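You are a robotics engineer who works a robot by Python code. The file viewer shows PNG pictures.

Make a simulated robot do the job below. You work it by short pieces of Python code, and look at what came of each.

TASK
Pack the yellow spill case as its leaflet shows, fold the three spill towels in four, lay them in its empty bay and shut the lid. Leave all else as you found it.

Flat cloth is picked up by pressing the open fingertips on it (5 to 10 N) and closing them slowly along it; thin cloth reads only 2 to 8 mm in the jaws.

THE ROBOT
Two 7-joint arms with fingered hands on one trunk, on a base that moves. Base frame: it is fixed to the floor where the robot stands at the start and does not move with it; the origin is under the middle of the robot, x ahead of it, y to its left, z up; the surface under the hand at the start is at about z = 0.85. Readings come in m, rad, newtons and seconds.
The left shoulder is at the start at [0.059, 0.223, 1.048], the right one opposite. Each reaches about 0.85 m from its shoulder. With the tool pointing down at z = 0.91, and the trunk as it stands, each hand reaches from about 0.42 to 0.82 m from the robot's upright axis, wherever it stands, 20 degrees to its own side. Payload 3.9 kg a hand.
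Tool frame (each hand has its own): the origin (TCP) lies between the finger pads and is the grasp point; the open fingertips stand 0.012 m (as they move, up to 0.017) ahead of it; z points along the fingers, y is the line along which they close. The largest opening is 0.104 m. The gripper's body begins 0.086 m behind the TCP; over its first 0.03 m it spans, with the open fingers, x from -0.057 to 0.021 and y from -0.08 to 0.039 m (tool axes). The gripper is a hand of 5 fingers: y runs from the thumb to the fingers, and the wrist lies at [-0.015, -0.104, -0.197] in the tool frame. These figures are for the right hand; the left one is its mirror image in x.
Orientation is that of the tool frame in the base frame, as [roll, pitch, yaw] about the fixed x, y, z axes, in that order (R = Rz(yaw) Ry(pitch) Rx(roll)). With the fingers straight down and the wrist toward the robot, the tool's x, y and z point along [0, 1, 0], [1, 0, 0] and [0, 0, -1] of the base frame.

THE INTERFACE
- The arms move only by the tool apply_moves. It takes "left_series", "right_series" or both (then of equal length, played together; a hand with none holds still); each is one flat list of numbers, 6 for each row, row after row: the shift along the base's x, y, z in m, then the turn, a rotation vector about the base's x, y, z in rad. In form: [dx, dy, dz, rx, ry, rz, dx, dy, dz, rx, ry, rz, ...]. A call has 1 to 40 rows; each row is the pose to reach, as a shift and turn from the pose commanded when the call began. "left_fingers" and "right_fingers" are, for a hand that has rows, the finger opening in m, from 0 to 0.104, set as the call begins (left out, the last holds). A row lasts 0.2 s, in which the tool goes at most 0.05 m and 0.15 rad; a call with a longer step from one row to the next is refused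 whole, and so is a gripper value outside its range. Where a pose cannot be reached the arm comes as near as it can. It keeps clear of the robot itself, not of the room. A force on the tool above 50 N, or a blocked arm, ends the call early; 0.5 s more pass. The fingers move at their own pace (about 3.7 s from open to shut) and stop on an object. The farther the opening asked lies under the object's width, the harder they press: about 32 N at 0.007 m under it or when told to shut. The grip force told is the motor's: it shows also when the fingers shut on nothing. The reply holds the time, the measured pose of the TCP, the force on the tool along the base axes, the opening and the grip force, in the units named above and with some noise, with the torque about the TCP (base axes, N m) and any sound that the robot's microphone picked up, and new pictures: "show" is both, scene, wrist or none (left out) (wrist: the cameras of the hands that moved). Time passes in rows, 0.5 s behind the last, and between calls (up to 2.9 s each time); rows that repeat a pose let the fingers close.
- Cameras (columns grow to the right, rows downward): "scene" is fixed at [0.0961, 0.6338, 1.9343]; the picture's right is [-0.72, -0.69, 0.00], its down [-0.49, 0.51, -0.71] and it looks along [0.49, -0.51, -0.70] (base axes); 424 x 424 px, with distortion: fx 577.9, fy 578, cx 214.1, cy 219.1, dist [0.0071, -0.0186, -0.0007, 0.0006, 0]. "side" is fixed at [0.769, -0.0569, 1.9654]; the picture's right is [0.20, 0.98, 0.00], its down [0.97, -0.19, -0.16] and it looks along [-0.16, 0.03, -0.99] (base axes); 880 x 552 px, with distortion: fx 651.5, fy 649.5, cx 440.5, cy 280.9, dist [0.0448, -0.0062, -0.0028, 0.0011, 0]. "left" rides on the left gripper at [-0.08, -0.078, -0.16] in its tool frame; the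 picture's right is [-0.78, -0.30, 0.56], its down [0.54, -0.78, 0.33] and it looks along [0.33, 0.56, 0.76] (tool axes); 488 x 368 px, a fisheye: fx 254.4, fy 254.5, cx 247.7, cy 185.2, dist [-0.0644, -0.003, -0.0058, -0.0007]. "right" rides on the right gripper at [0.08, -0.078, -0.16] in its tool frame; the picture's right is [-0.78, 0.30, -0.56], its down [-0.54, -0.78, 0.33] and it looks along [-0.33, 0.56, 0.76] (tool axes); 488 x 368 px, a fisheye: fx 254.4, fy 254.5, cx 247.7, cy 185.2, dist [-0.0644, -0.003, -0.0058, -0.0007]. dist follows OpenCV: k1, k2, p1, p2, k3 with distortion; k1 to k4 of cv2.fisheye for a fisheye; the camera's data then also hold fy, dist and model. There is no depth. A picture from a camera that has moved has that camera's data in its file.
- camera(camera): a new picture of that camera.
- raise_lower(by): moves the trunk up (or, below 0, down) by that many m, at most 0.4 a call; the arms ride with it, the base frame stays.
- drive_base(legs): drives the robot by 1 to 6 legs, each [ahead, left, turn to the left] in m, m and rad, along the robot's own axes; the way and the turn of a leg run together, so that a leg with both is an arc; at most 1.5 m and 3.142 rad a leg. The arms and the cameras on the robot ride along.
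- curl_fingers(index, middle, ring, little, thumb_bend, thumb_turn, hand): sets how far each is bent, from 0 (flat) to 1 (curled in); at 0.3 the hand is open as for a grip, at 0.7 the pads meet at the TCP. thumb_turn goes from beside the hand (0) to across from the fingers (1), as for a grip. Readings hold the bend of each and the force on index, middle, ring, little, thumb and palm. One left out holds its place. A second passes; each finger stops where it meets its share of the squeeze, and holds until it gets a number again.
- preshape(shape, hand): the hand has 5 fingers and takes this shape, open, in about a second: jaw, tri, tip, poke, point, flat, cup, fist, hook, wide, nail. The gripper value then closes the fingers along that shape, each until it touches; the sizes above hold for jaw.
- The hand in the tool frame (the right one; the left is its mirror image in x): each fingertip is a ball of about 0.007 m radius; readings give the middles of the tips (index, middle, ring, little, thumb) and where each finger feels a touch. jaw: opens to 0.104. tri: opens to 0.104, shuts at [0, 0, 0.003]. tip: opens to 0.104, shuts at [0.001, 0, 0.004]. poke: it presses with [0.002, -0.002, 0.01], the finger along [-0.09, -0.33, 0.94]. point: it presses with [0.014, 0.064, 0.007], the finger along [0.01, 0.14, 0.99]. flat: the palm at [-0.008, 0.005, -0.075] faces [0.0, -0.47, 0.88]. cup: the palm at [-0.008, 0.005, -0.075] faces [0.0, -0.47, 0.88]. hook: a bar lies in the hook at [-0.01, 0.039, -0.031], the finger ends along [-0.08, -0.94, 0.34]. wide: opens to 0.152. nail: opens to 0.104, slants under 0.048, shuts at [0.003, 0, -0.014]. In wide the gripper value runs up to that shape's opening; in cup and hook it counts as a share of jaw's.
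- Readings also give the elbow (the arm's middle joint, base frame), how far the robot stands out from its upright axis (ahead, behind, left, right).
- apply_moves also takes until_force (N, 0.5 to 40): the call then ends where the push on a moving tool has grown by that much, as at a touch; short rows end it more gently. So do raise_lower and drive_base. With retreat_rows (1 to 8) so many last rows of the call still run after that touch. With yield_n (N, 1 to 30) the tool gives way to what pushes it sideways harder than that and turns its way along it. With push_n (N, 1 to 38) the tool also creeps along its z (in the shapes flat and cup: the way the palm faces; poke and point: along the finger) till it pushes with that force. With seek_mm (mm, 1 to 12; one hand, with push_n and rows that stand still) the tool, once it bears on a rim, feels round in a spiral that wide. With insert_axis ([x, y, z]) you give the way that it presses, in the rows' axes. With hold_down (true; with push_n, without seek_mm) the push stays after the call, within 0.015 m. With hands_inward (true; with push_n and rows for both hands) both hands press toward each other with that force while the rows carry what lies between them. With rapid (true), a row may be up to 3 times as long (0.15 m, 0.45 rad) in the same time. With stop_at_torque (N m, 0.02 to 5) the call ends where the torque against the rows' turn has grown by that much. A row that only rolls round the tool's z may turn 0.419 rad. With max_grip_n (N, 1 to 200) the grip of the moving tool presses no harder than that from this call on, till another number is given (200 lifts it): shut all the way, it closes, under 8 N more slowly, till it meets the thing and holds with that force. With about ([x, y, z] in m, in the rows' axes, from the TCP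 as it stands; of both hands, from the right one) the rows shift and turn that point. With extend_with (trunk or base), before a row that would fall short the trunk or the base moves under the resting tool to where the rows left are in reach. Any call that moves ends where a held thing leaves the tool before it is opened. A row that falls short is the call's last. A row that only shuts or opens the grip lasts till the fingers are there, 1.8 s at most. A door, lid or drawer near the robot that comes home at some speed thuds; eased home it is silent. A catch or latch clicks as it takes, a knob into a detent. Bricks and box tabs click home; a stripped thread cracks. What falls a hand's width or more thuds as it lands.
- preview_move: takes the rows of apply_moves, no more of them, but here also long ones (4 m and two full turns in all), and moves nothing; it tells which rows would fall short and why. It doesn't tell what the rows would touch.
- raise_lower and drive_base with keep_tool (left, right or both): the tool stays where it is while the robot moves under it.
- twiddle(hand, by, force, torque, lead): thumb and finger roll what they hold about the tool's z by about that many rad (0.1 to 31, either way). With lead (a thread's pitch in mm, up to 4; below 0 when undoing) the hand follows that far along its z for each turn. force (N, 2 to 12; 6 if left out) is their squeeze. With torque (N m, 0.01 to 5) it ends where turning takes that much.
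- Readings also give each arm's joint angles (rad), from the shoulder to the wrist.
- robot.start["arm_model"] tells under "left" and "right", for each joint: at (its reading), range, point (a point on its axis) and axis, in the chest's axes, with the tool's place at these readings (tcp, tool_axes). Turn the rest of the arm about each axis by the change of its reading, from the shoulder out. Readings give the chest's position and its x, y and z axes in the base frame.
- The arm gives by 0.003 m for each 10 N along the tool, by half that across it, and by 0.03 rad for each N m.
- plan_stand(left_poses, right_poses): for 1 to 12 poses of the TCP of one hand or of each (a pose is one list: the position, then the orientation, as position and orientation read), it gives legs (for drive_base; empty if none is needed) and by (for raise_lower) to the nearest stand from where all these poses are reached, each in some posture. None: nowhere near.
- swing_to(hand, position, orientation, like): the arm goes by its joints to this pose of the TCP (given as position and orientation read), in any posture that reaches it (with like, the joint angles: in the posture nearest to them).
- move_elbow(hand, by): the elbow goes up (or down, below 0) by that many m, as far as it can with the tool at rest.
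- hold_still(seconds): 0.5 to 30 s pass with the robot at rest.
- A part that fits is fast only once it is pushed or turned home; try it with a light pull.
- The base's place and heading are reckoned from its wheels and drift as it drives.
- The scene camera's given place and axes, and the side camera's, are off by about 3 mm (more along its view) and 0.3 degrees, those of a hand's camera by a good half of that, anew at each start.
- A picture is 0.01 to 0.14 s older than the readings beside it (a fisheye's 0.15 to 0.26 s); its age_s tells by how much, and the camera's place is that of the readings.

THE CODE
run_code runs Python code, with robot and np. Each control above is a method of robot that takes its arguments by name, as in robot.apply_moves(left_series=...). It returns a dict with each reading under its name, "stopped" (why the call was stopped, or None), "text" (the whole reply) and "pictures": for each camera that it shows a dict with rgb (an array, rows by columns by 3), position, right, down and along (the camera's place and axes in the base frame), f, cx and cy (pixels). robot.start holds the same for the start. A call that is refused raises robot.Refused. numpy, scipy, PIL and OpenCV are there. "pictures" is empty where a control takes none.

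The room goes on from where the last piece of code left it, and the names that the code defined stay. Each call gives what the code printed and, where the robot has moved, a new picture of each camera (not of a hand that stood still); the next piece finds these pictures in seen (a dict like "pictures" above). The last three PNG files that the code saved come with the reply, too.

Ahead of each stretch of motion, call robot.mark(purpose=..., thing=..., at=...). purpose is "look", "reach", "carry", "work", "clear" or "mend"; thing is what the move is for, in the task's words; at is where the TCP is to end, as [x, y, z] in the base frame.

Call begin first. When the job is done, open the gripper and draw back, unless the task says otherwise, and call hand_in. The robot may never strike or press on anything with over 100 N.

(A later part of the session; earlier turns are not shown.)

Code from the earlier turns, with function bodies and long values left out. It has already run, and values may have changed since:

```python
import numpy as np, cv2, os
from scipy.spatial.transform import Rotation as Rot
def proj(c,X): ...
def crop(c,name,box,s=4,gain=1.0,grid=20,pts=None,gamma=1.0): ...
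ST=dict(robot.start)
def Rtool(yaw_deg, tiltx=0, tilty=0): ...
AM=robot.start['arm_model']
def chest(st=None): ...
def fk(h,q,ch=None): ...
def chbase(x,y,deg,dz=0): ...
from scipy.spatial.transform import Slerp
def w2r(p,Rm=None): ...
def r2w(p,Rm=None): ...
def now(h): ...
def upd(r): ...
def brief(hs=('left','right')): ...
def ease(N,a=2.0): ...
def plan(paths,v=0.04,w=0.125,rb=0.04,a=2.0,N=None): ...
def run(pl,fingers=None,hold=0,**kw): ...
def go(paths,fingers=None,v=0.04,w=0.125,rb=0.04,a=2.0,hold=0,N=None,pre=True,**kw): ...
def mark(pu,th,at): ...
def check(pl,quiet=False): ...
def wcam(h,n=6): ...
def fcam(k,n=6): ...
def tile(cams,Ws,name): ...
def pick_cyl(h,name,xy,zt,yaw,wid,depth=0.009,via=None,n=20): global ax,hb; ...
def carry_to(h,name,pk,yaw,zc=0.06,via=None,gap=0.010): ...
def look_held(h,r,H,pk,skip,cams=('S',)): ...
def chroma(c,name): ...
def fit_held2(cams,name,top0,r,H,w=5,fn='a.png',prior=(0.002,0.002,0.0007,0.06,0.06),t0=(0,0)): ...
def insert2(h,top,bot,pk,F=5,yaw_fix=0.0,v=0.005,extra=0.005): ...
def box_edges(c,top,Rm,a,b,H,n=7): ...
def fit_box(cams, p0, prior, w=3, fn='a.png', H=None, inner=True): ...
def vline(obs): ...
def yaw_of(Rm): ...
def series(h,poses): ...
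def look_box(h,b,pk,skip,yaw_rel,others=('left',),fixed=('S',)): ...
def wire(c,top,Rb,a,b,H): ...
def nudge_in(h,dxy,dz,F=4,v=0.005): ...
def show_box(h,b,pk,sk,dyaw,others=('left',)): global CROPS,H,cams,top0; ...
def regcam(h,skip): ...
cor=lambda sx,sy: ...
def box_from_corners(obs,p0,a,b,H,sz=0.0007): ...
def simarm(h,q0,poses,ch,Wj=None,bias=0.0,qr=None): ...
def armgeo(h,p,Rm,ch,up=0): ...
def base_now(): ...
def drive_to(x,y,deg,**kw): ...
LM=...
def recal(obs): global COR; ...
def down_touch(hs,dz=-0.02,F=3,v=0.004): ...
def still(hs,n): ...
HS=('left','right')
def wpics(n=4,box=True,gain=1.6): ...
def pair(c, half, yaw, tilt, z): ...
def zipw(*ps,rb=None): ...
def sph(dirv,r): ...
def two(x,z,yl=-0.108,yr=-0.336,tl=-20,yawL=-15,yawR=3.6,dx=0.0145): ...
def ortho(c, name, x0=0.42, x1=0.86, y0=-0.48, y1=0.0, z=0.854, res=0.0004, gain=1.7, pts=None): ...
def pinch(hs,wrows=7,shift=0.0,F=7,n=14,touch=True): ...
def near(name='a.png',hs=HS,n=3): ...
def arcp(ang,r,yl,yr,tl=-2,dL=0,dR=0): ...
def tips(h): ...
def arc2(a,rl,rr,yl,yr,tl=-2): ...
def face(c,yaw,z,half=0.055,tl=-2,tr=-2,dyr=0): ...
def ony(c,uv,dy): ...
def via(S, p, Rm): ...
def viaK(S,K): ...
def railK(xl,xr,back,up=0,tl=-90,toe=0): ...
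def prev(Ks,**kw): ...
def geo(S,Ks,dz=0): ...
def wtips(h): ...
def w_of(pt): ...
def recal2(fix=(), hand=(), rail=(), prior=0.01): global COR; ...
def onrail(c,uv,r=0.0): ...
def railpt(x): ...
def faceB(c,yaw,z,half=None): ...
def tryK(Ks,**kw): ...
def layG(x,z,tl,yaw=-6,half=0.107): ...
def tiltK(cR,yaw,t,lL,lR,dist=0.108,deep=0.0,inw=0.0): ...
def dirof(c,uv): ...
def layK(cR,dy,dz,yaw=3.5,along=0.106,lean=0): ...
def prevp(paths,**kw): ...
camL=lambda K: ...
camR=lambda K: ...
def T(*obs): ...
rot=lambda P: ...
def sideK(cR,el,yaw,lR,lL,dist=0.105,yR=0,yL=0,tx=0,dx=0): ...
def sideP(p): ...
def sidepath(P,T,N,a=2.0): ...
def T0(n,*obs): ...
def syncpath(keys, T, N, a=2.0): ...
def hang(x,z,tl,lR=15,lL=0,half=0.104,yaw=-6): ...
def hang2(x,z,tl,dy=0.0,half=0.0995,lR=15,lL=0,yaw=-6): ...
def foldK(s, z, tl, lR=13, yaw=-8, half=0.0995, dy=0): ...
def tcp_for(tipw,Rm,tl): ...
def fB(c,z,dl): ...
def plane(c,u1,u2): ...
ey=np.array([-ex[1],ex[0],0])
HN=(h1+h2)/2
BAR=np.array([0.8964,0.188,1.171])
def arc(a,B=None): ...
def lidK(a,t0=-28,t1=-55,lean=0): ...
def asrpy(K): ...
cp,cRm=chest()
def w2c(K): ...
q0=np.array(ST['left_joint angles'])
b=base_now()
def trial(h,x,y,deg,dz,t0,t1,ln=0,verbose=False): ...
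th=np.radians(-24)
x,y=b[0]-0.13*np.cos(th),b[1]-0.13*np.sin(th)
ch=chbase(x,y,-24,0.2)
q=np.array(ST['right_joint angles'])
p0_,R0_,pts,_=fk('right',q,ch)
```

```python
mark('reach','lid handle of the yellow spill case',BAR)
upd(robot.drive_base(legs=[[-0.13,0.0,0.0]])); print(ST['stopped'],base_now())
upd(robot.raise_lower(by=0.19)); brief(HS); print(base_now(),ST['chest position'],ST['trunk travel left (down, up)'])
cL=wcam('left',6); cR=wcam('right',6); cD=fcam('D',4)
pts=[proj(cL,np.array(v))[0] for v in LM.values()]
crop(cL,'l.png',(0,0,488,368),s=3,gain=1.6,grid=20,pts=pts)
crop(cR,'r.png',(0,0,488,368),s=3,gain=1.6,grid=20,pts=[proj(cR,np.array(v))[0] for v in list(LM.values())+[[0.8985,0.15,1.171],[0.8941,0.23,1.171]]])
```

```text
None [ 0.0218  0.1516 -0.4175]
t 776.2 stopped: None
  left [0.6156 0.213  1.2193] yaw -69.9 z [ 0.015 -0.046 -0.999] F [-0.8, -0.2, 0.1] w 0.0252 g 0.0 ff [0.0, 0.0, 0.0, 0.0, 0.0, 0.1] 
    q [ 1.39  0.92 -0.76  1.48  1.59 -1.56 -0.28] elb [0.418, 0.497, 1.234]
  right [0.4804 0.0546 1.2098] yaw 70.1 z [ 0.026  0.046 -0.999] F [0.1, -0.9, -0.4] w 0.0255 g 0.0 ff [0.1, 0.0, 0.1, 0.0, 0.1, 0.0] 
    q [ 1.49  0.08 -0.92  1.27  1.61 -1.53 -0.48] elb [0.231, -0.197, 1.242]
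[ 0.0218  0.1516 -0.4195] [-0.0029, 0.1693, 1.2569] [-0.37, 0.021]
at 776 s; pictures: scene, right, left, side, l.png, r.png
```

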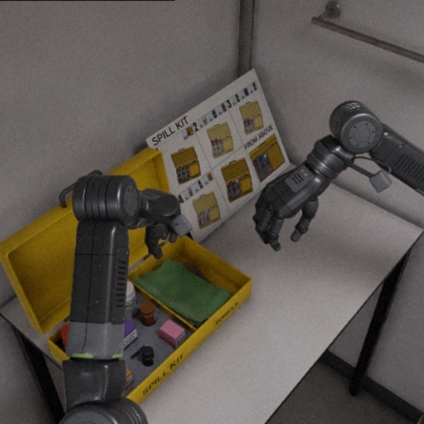

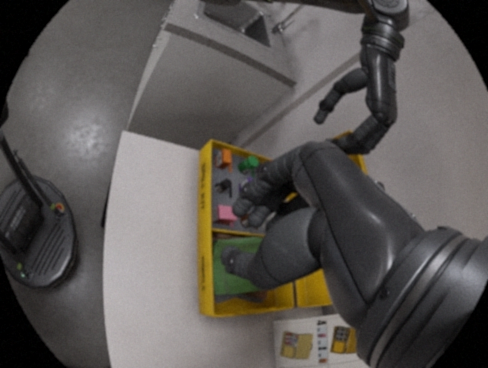

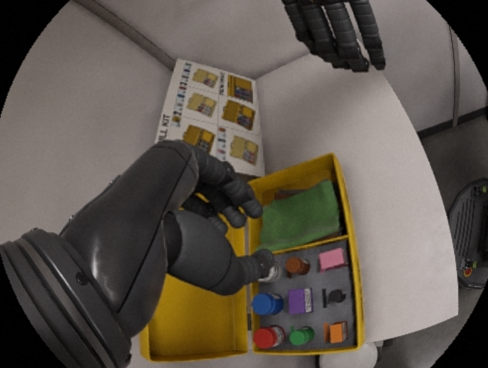

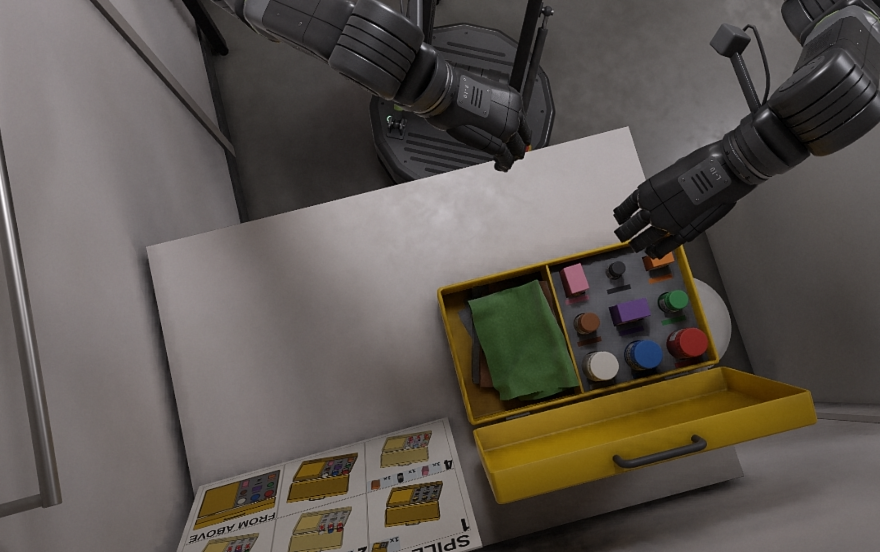

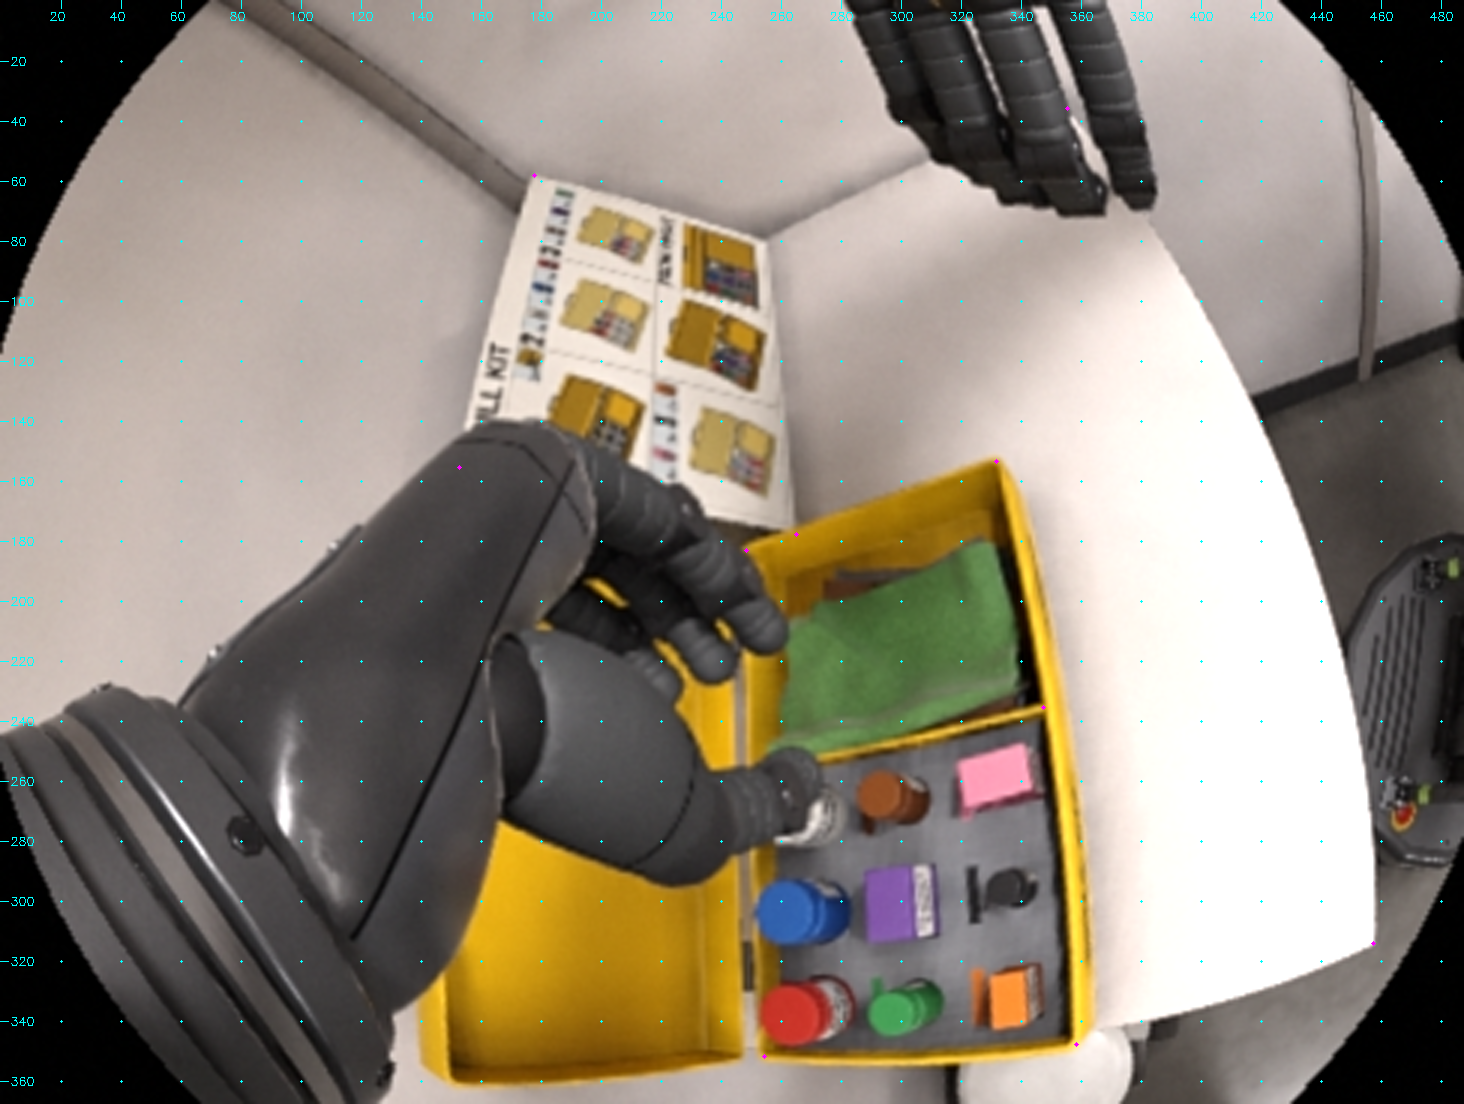

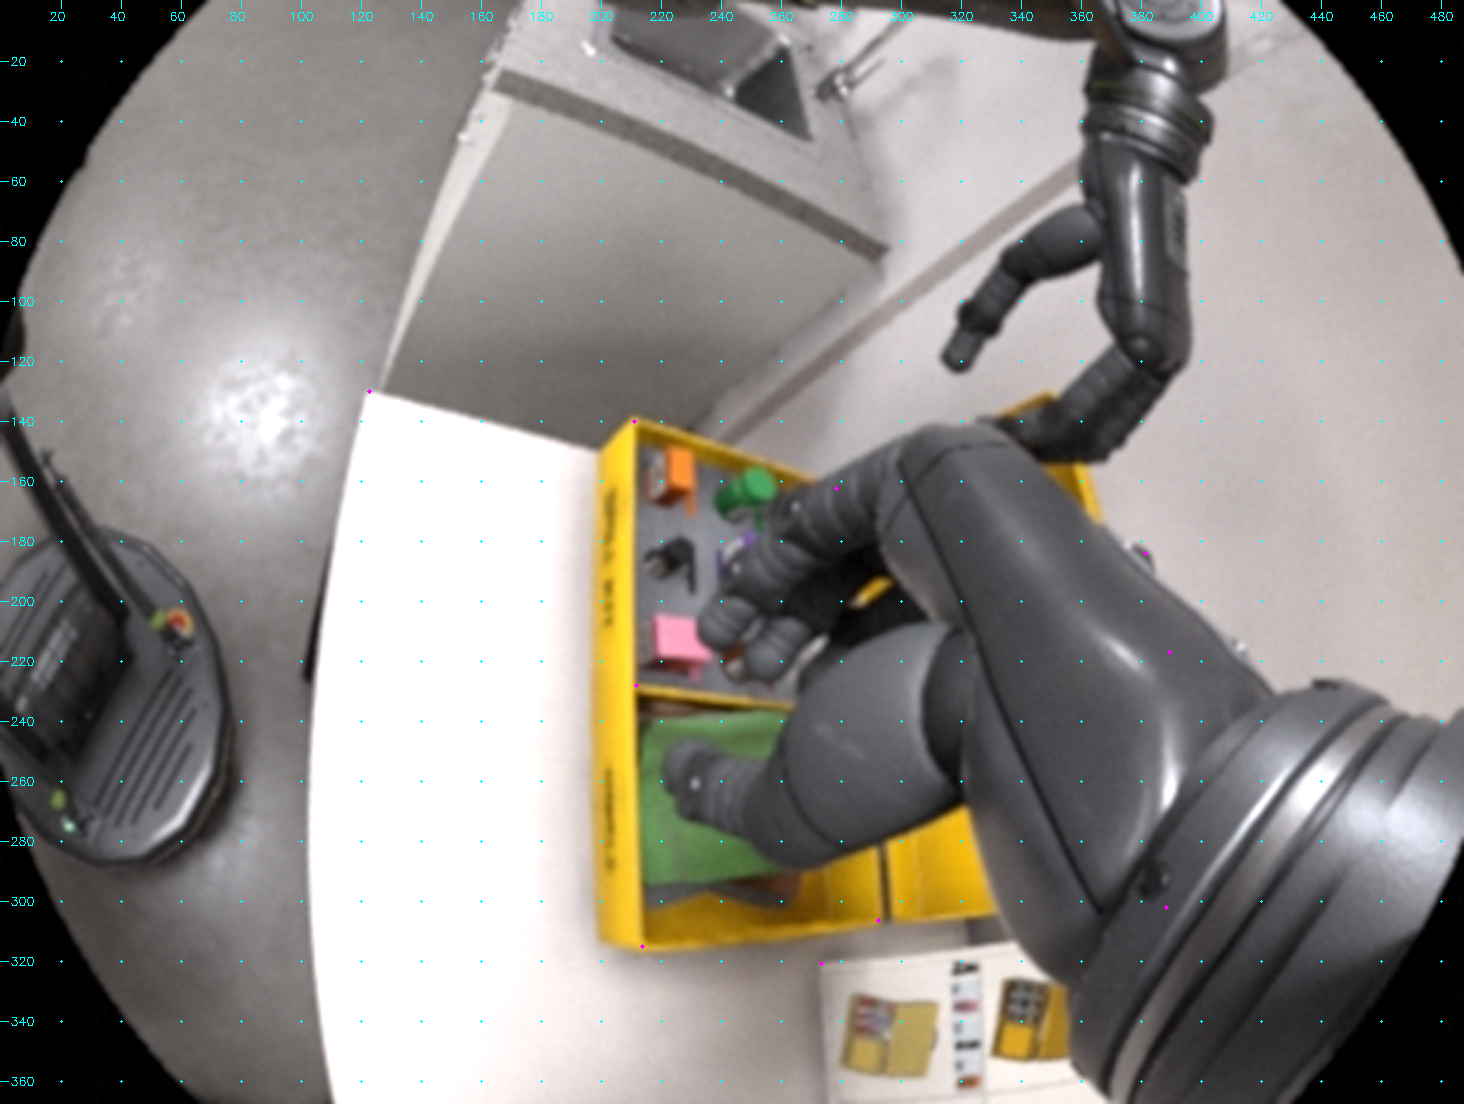

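```python
BAR=np.array([0.8968,0.180,1.171])
for t0,t1 in ((-28,-55),(-34,-55),(-40,-55)):
    K0=lidK(0,t0,t1); Kp=(K0[0]-K0[1][:,2]*0.04,K0[1])
    pl=plan({'left':[Kp,K0]},v=0.04,w=0.13,rb=0.02)
    rows=pl['left']+[lidK(a,t0,t1) for a in np.arange(5,101,5)]
    r=robot.preview_move(left_series=series('left',rows)); print(t0,len(pl['left']),[ln[:230] for ln in r['text'].split('\n') if 'fingertips at' not in ln])
ch=chest(); q=np.array(ST['right_joint angles']); p0_,R0_=now('right')
for tgt in ([0.44,-0.14,1.08],):
    Kt=(np.array(tgt),Rtool(10,-10,0)); sl=Slerp([0,1],Rot.from_matrix([R0_,Kt[1]]))
    o=simarm('right',q,[w2r(p0_+(Kt[0]-p0_)*s,sl(s).as_matrix()) for s in np.linspace(0.1,1,10)],ch)
    print([np.round(r2w(a[2][3]),2).tolist() for a in o[1::2]],round(o[-1][1],4))
```

```text
-28 14 ['every row is in reach']
-34 14 ['every row is in reach']
-40 14 ['every row is in reach']
[[0.21, -0.24, 1.21], [0.18, -0.28, 1.19], [0.14, -0.3, 1.17], [0.11, -0.32, 1.16], [0.07, -0.33, 1.14]] 0.0
at 776 s; pictures: scene, side
```

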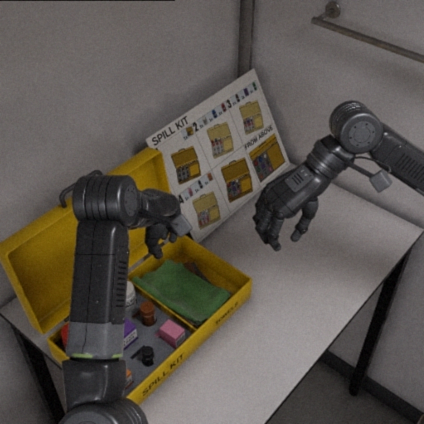

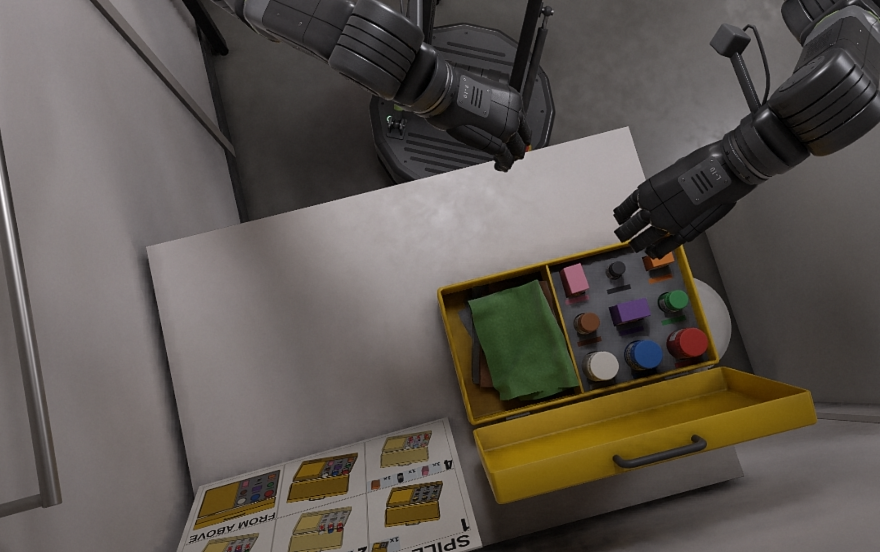

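```python
t0,t1=-28,-55
K0=lidK(0,t0,t1); Kp=(K0[0]-K0[1][:,2]*0.035,K0[1])
mark('reach','lid handle of the yellow spill case',K0[0])
go({'left':[(np.array([0.80,0.19,1.232]),Rtool(-12,-24,0)),Kp],'right':[(np.array([0.44,-0.14,1.09]),Rtool(15,-10,0))]},{'left':0.03,'right':0.04},v=0.035,w=0.12,rb=0.04); brief(HS)
cL=wcam('left',6); cD=fcam('D',4); cS=fcam('S',4)
barpts=[BAR+ey*s for s in (-0.03,0,0.03,0.045)]
crop(cL,'l.png',(170,150,400,340),s=6,gain=1.6,grid=10,pts=[proj(cL,p)[0] for p in barpts])
crop(cS,'s.png',(40,130,150,230),s=9,gain=1.9,grid=10,pts=[proj(cS,p)[0] for p in list(wtips('left'))])
print(np.round(wtips('left'),4))
```

```text
t 779.6 stopped: None
  left [0.8799 0.1783 1.2031] yaw 2.8 z [ 0.468  0.03  -0.883] F [-0.7, 0.3, 0.3] w 0.0293 g 0.1 ff [0.0, 0.0, 0.1, 0.1, 0.0, 0.0] 
    q [ 1.49  0.44 -0.97  0.77  0.34 -1.01  0.79] elb [0.45, 0.343, 1.243]
  right [ 0.4395 -0.1413  1.0912] yaw 14.8 z [ 0.163  0.046 -0.985] F [0.2, -0.9, -0.4] w 0.0403 g 0.0 ff [0.0, 0.1, 0.1, 0.1, 0.0, 0.0] 
    q [ 1.08  0.71 -0.89  1.93  1.04 -1.23  0.35] elb [0.067, -0.331, 1.146]
  * left joints allow a turn about the tool's z of: [0.873, -0.524]
  * right joints allow a turn about the tool's z of: [2.618, -3.142]
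[[0.9014 0.1732 1.2098]
 [0.9003 0.1901 1.2099]
 [0.8975 0.2066 1.2134]
 [0.8944 0.2219 1.2254]
 [0.8612 0.1772 1.1895]]
at 780 s; pictures: scene, right, left, side, l.png, s.png
```

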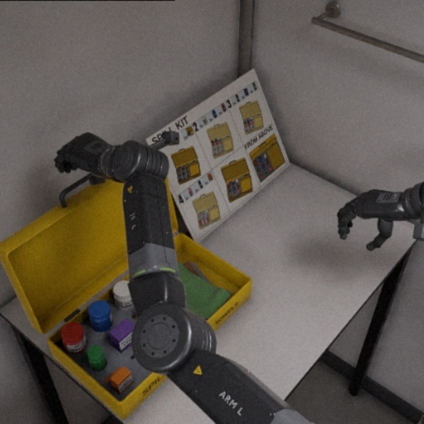

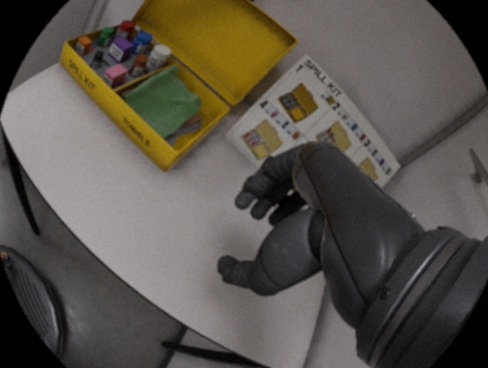

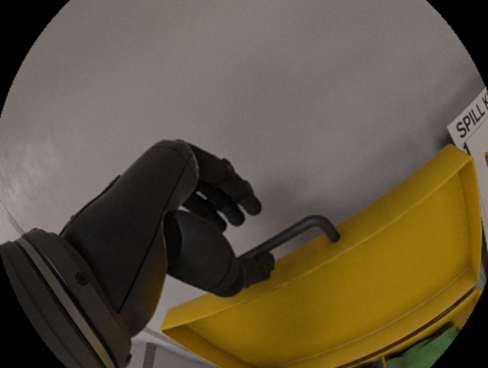

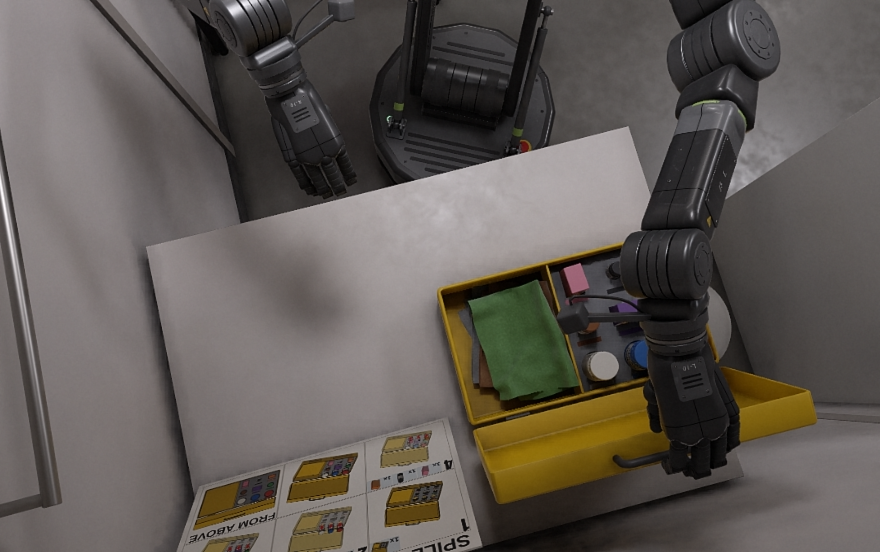

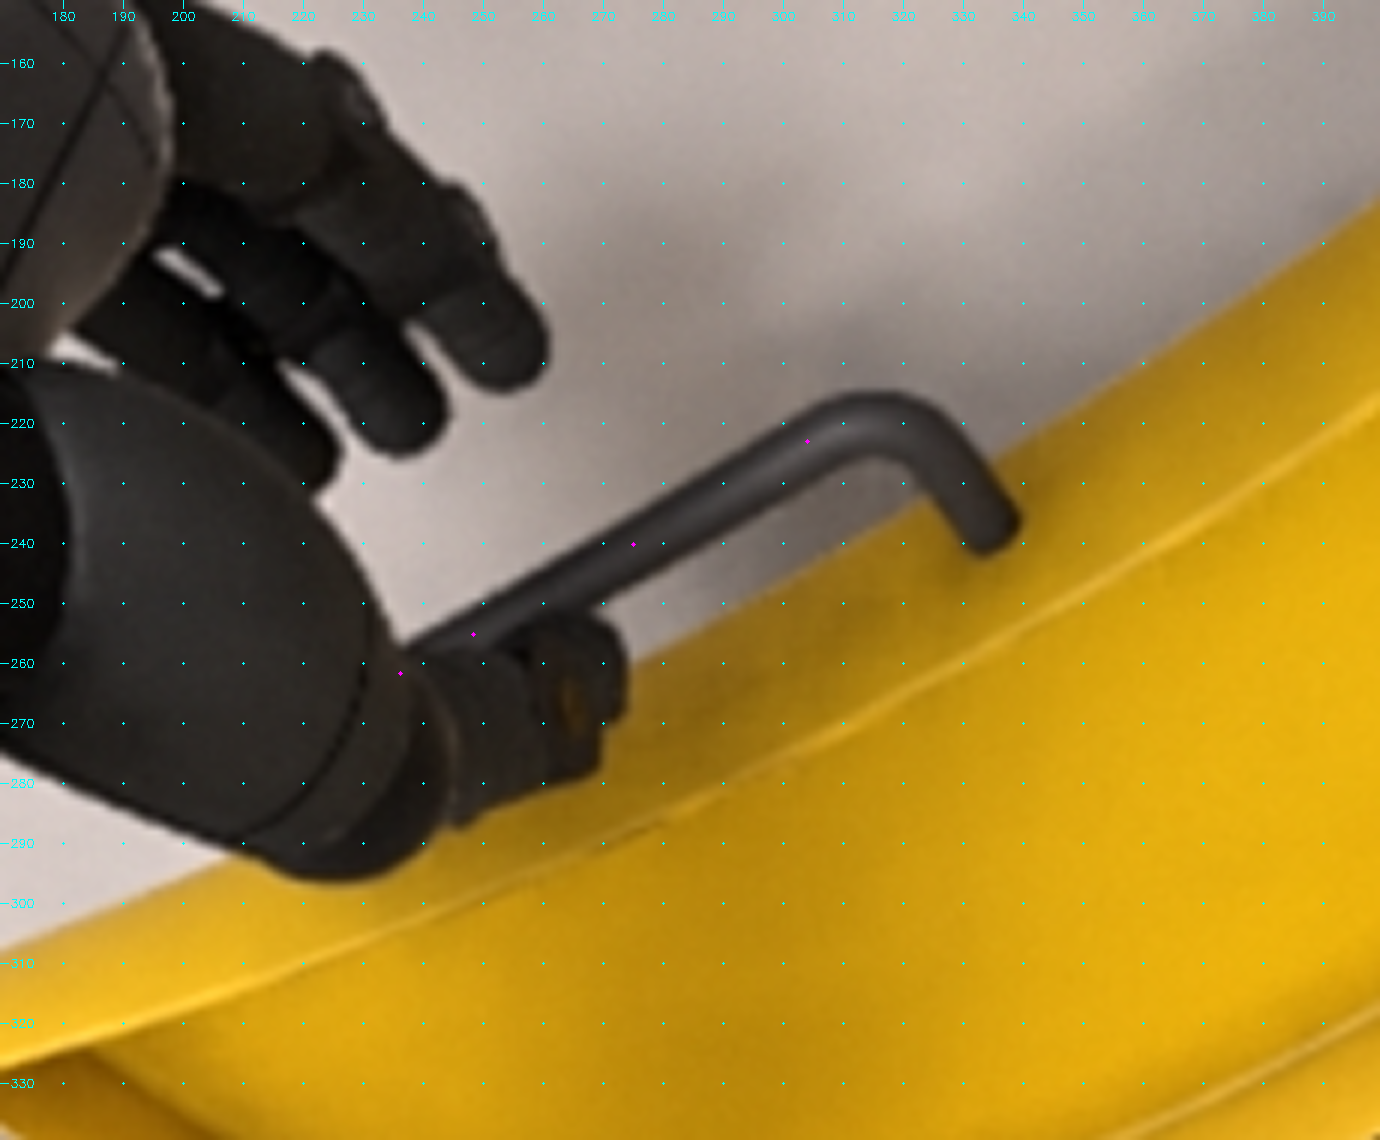

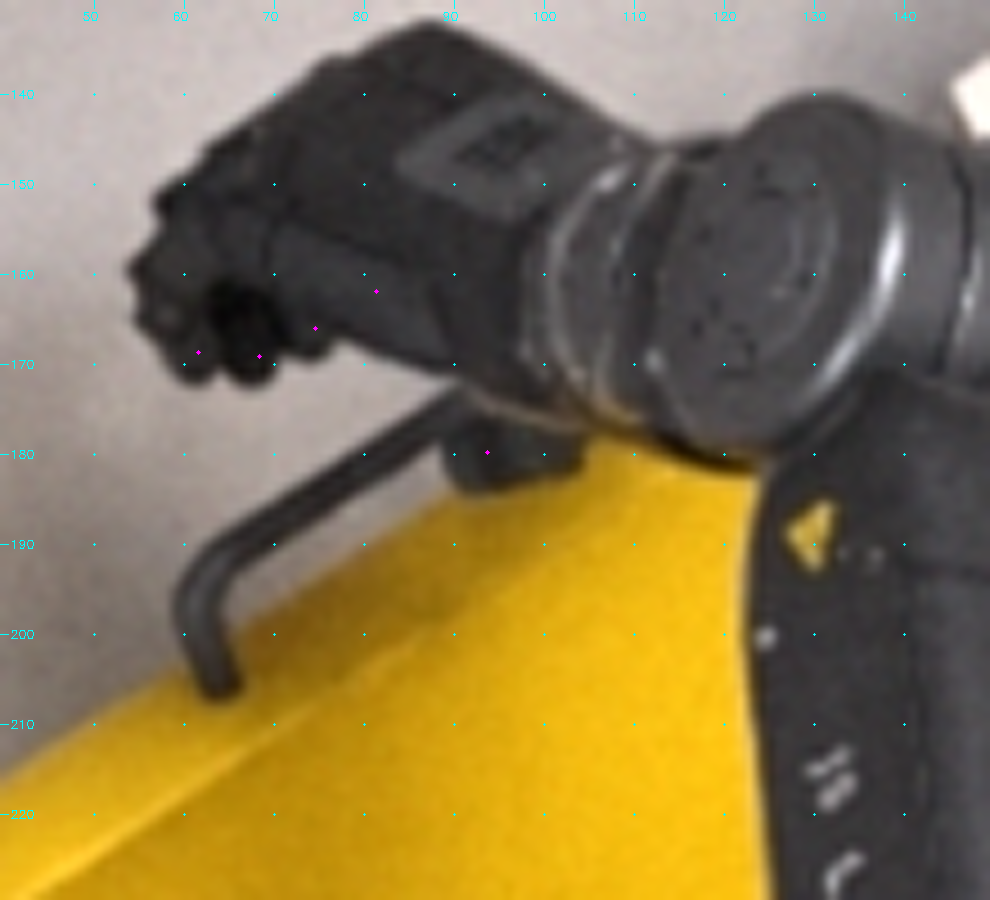

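```python
Kg=(K0[0]+K0[1][:,2]*0.002,K0[1])
go({'left':[Kg]},v=0.009,until_force=4); brief(['left'])
run(still(['left'],6),{'left':0.0},max_grip_n=12); brief(['left'])
print(np.round(ST['left_fingertips'],4),ST.get('left_touch'))
cL=wcam('left',3)
crop(cL,'l.png',(170,150,400,340),s=5,gain=1.6,grid=10)
```

```text
t 781.8 stopped: None
  left [0.8981 0.1795 1.1693] yaw 3.6 z [ 0.466  0.023 -0.884] F [-0.7, 0.4, 0.0] w 0.0293 g 0.1 ff [0.1, 0.0, 0.1, 0.0, 0.0, 0.0] 
    q [ 1.48  0.39 -0.97  0.6   0.32 -0.89  0.8 ] elb [0.449, 0.324, 1.238]
  * left joints allow a turn about the tool's z of: [0.524, -0.349]
t 784.4 stopped: None
  left [0.8982 0.1795 1.1688] yaw 3.3 z [ 0.467  0.024 -0.884] F [0.9, -0.3, 0.8] w 0.0041 g 12.0 ff [6.6, 2.7, 2.8, 0.0, 10.6, 0.0] 
    q [ 1.48  0.39 -0.97  0.61  0.32 -0.89  0.79] elb [0.449, 0.325, 1.237]
  * left joints allow a turn about the tool's z of: [0.524, -0.349]
[[-0.0067  0.007   0.0044]
 [ 0.0111  0.0087  0.0045]
 [ 0.028   0.0089  0.0007]
 [ 0.0425  0.0039 -0.0109]
 [ 0.     -0.0107  0.0018]] [[-0.0059, 0.0033, 0.0021], [0.0103, 0.0042, 0.0018], [0.0283, 0.0043, 0.0002], None, [-0.0003, -0.0057, 0.0008]]
at 784 s; pictures: scene, left, side, l.png
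```

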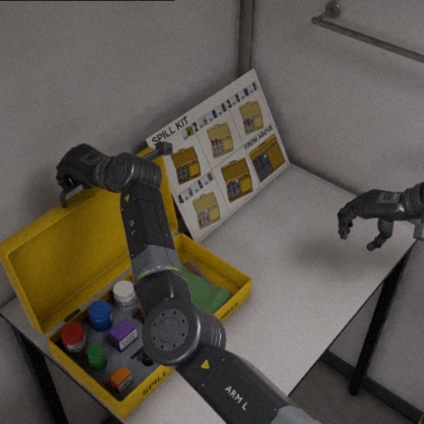

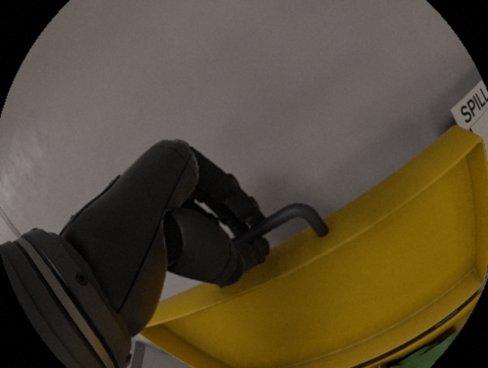

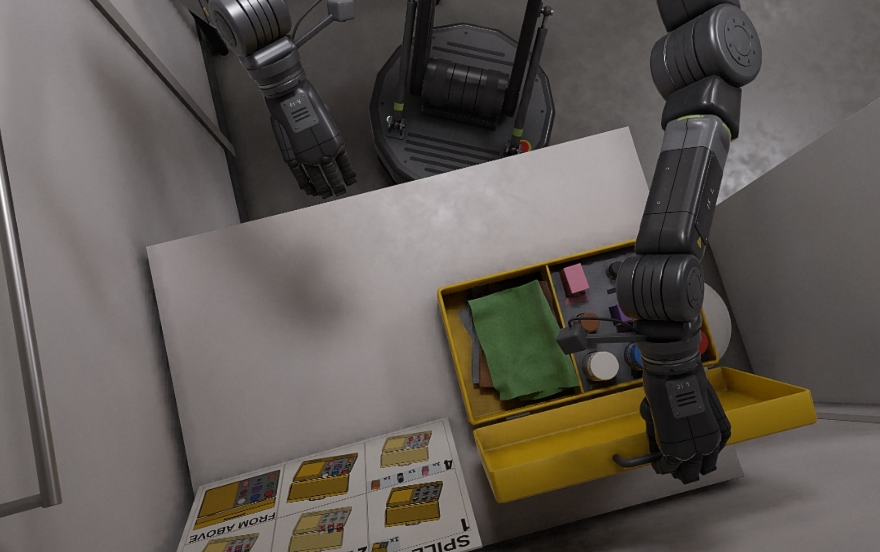

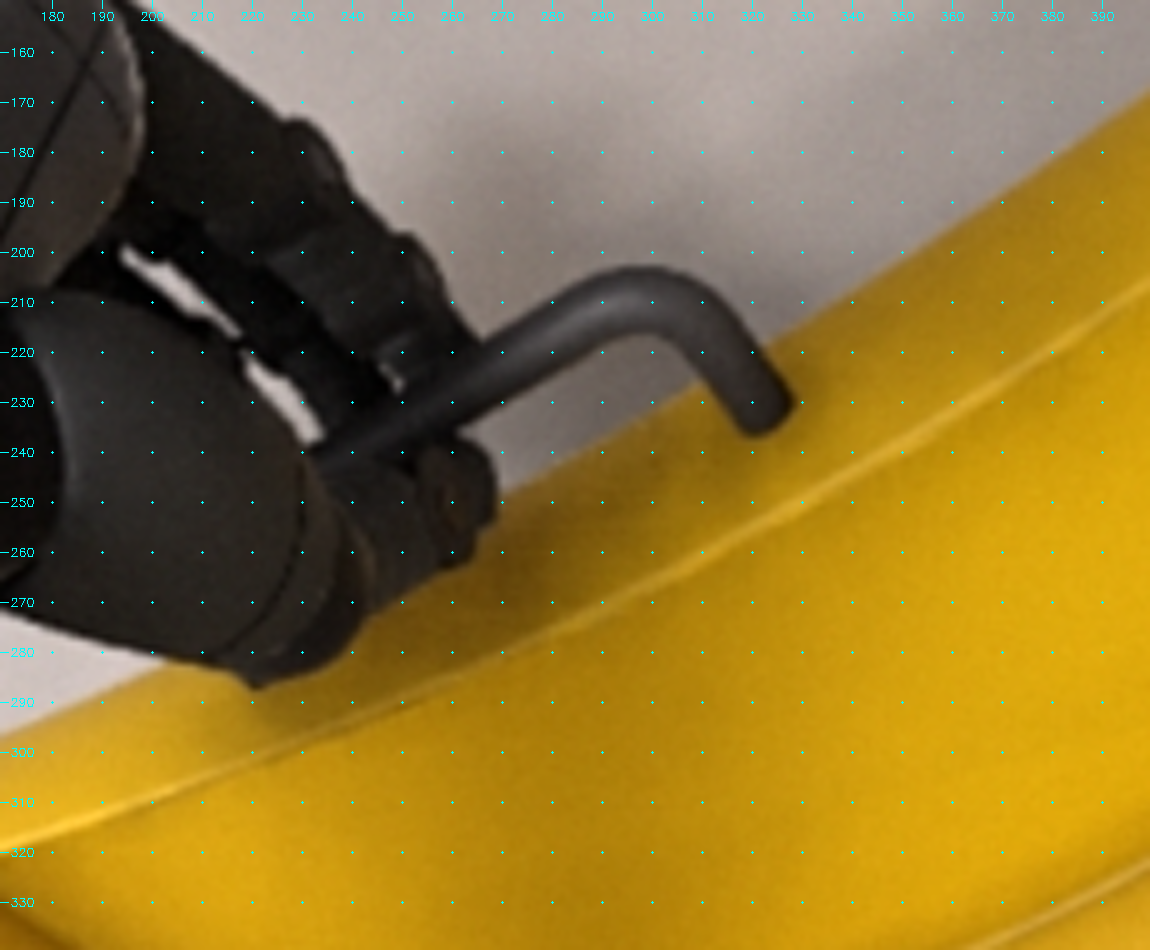

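```python
def lidG(a):
    p,Rm=lidK(a,t0,t1); return p+Rm[:,2]*0.002,Rm
rows=[lidG(88*s) for s in ease(22,4.0)]
pl={'left':rows}
if check(pl):
    mark('work','lid of the yellow spill case: shut it',lidG(100)[0])
    run(pl); brief(['left']); print(np.round(ST['left_fingertips'],4),ST.get('left_touch')); print([l for l in ST['text'].split('\n') if 'sound' in l.lower() or 'heard' in l.lower()])
    cL=wcam('left',4); cR=wcam('right',4); cS=fcam('S',4)
    crop(cL,'l.png',(60,60,488,368),s=3,gain=1.8,grid=40)
    crop(cR,'r.png',(40,0,320,190),s=5,gain=1.8,grid=40)
    crop(cS,'s.png',(10,200,280,424),s=5,gain=1.8,grid=40)
```

```text
preview 22 rows: ['every row is in reach']
t 789.2 stopped: None
  left [0.5805 0.1633 0.9936] yaw 3.9 z [ 0.788  0.043 -0.614] F [4.7, 0.3, -2.7] w 0.0035 g 11.9 ff [6.8, 2.9, 1.1, 0.0, 10.8, 0.0] 
    q [ 0.74  0.74 -1.35  2.   -0.67 -1.7   1.66] elb [0.368, 0.468, 1.07]
  * left joints allow a turn about the tool's z of: [5.585, -2.094]
[[-0.0049  0.0076  0.0046]
 [ 0.0117  0.0085  0.0046]
 [ 0.0265  0.0089 -0.0001]
 [ 0.0425  0.0039 -0.0109]
 [ 0.001  -0.0118  0.0024]] [[-0.0051, 0.0022, 0.0029], [0.0116, 0.0029, 0.0032], [0.0276, 0.0041, 0.0007], None, [0.0019, -0.0059, 0.002]]
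[]
at 789 s; pictures: scene, left, side, l.png, r.png, s.png
```

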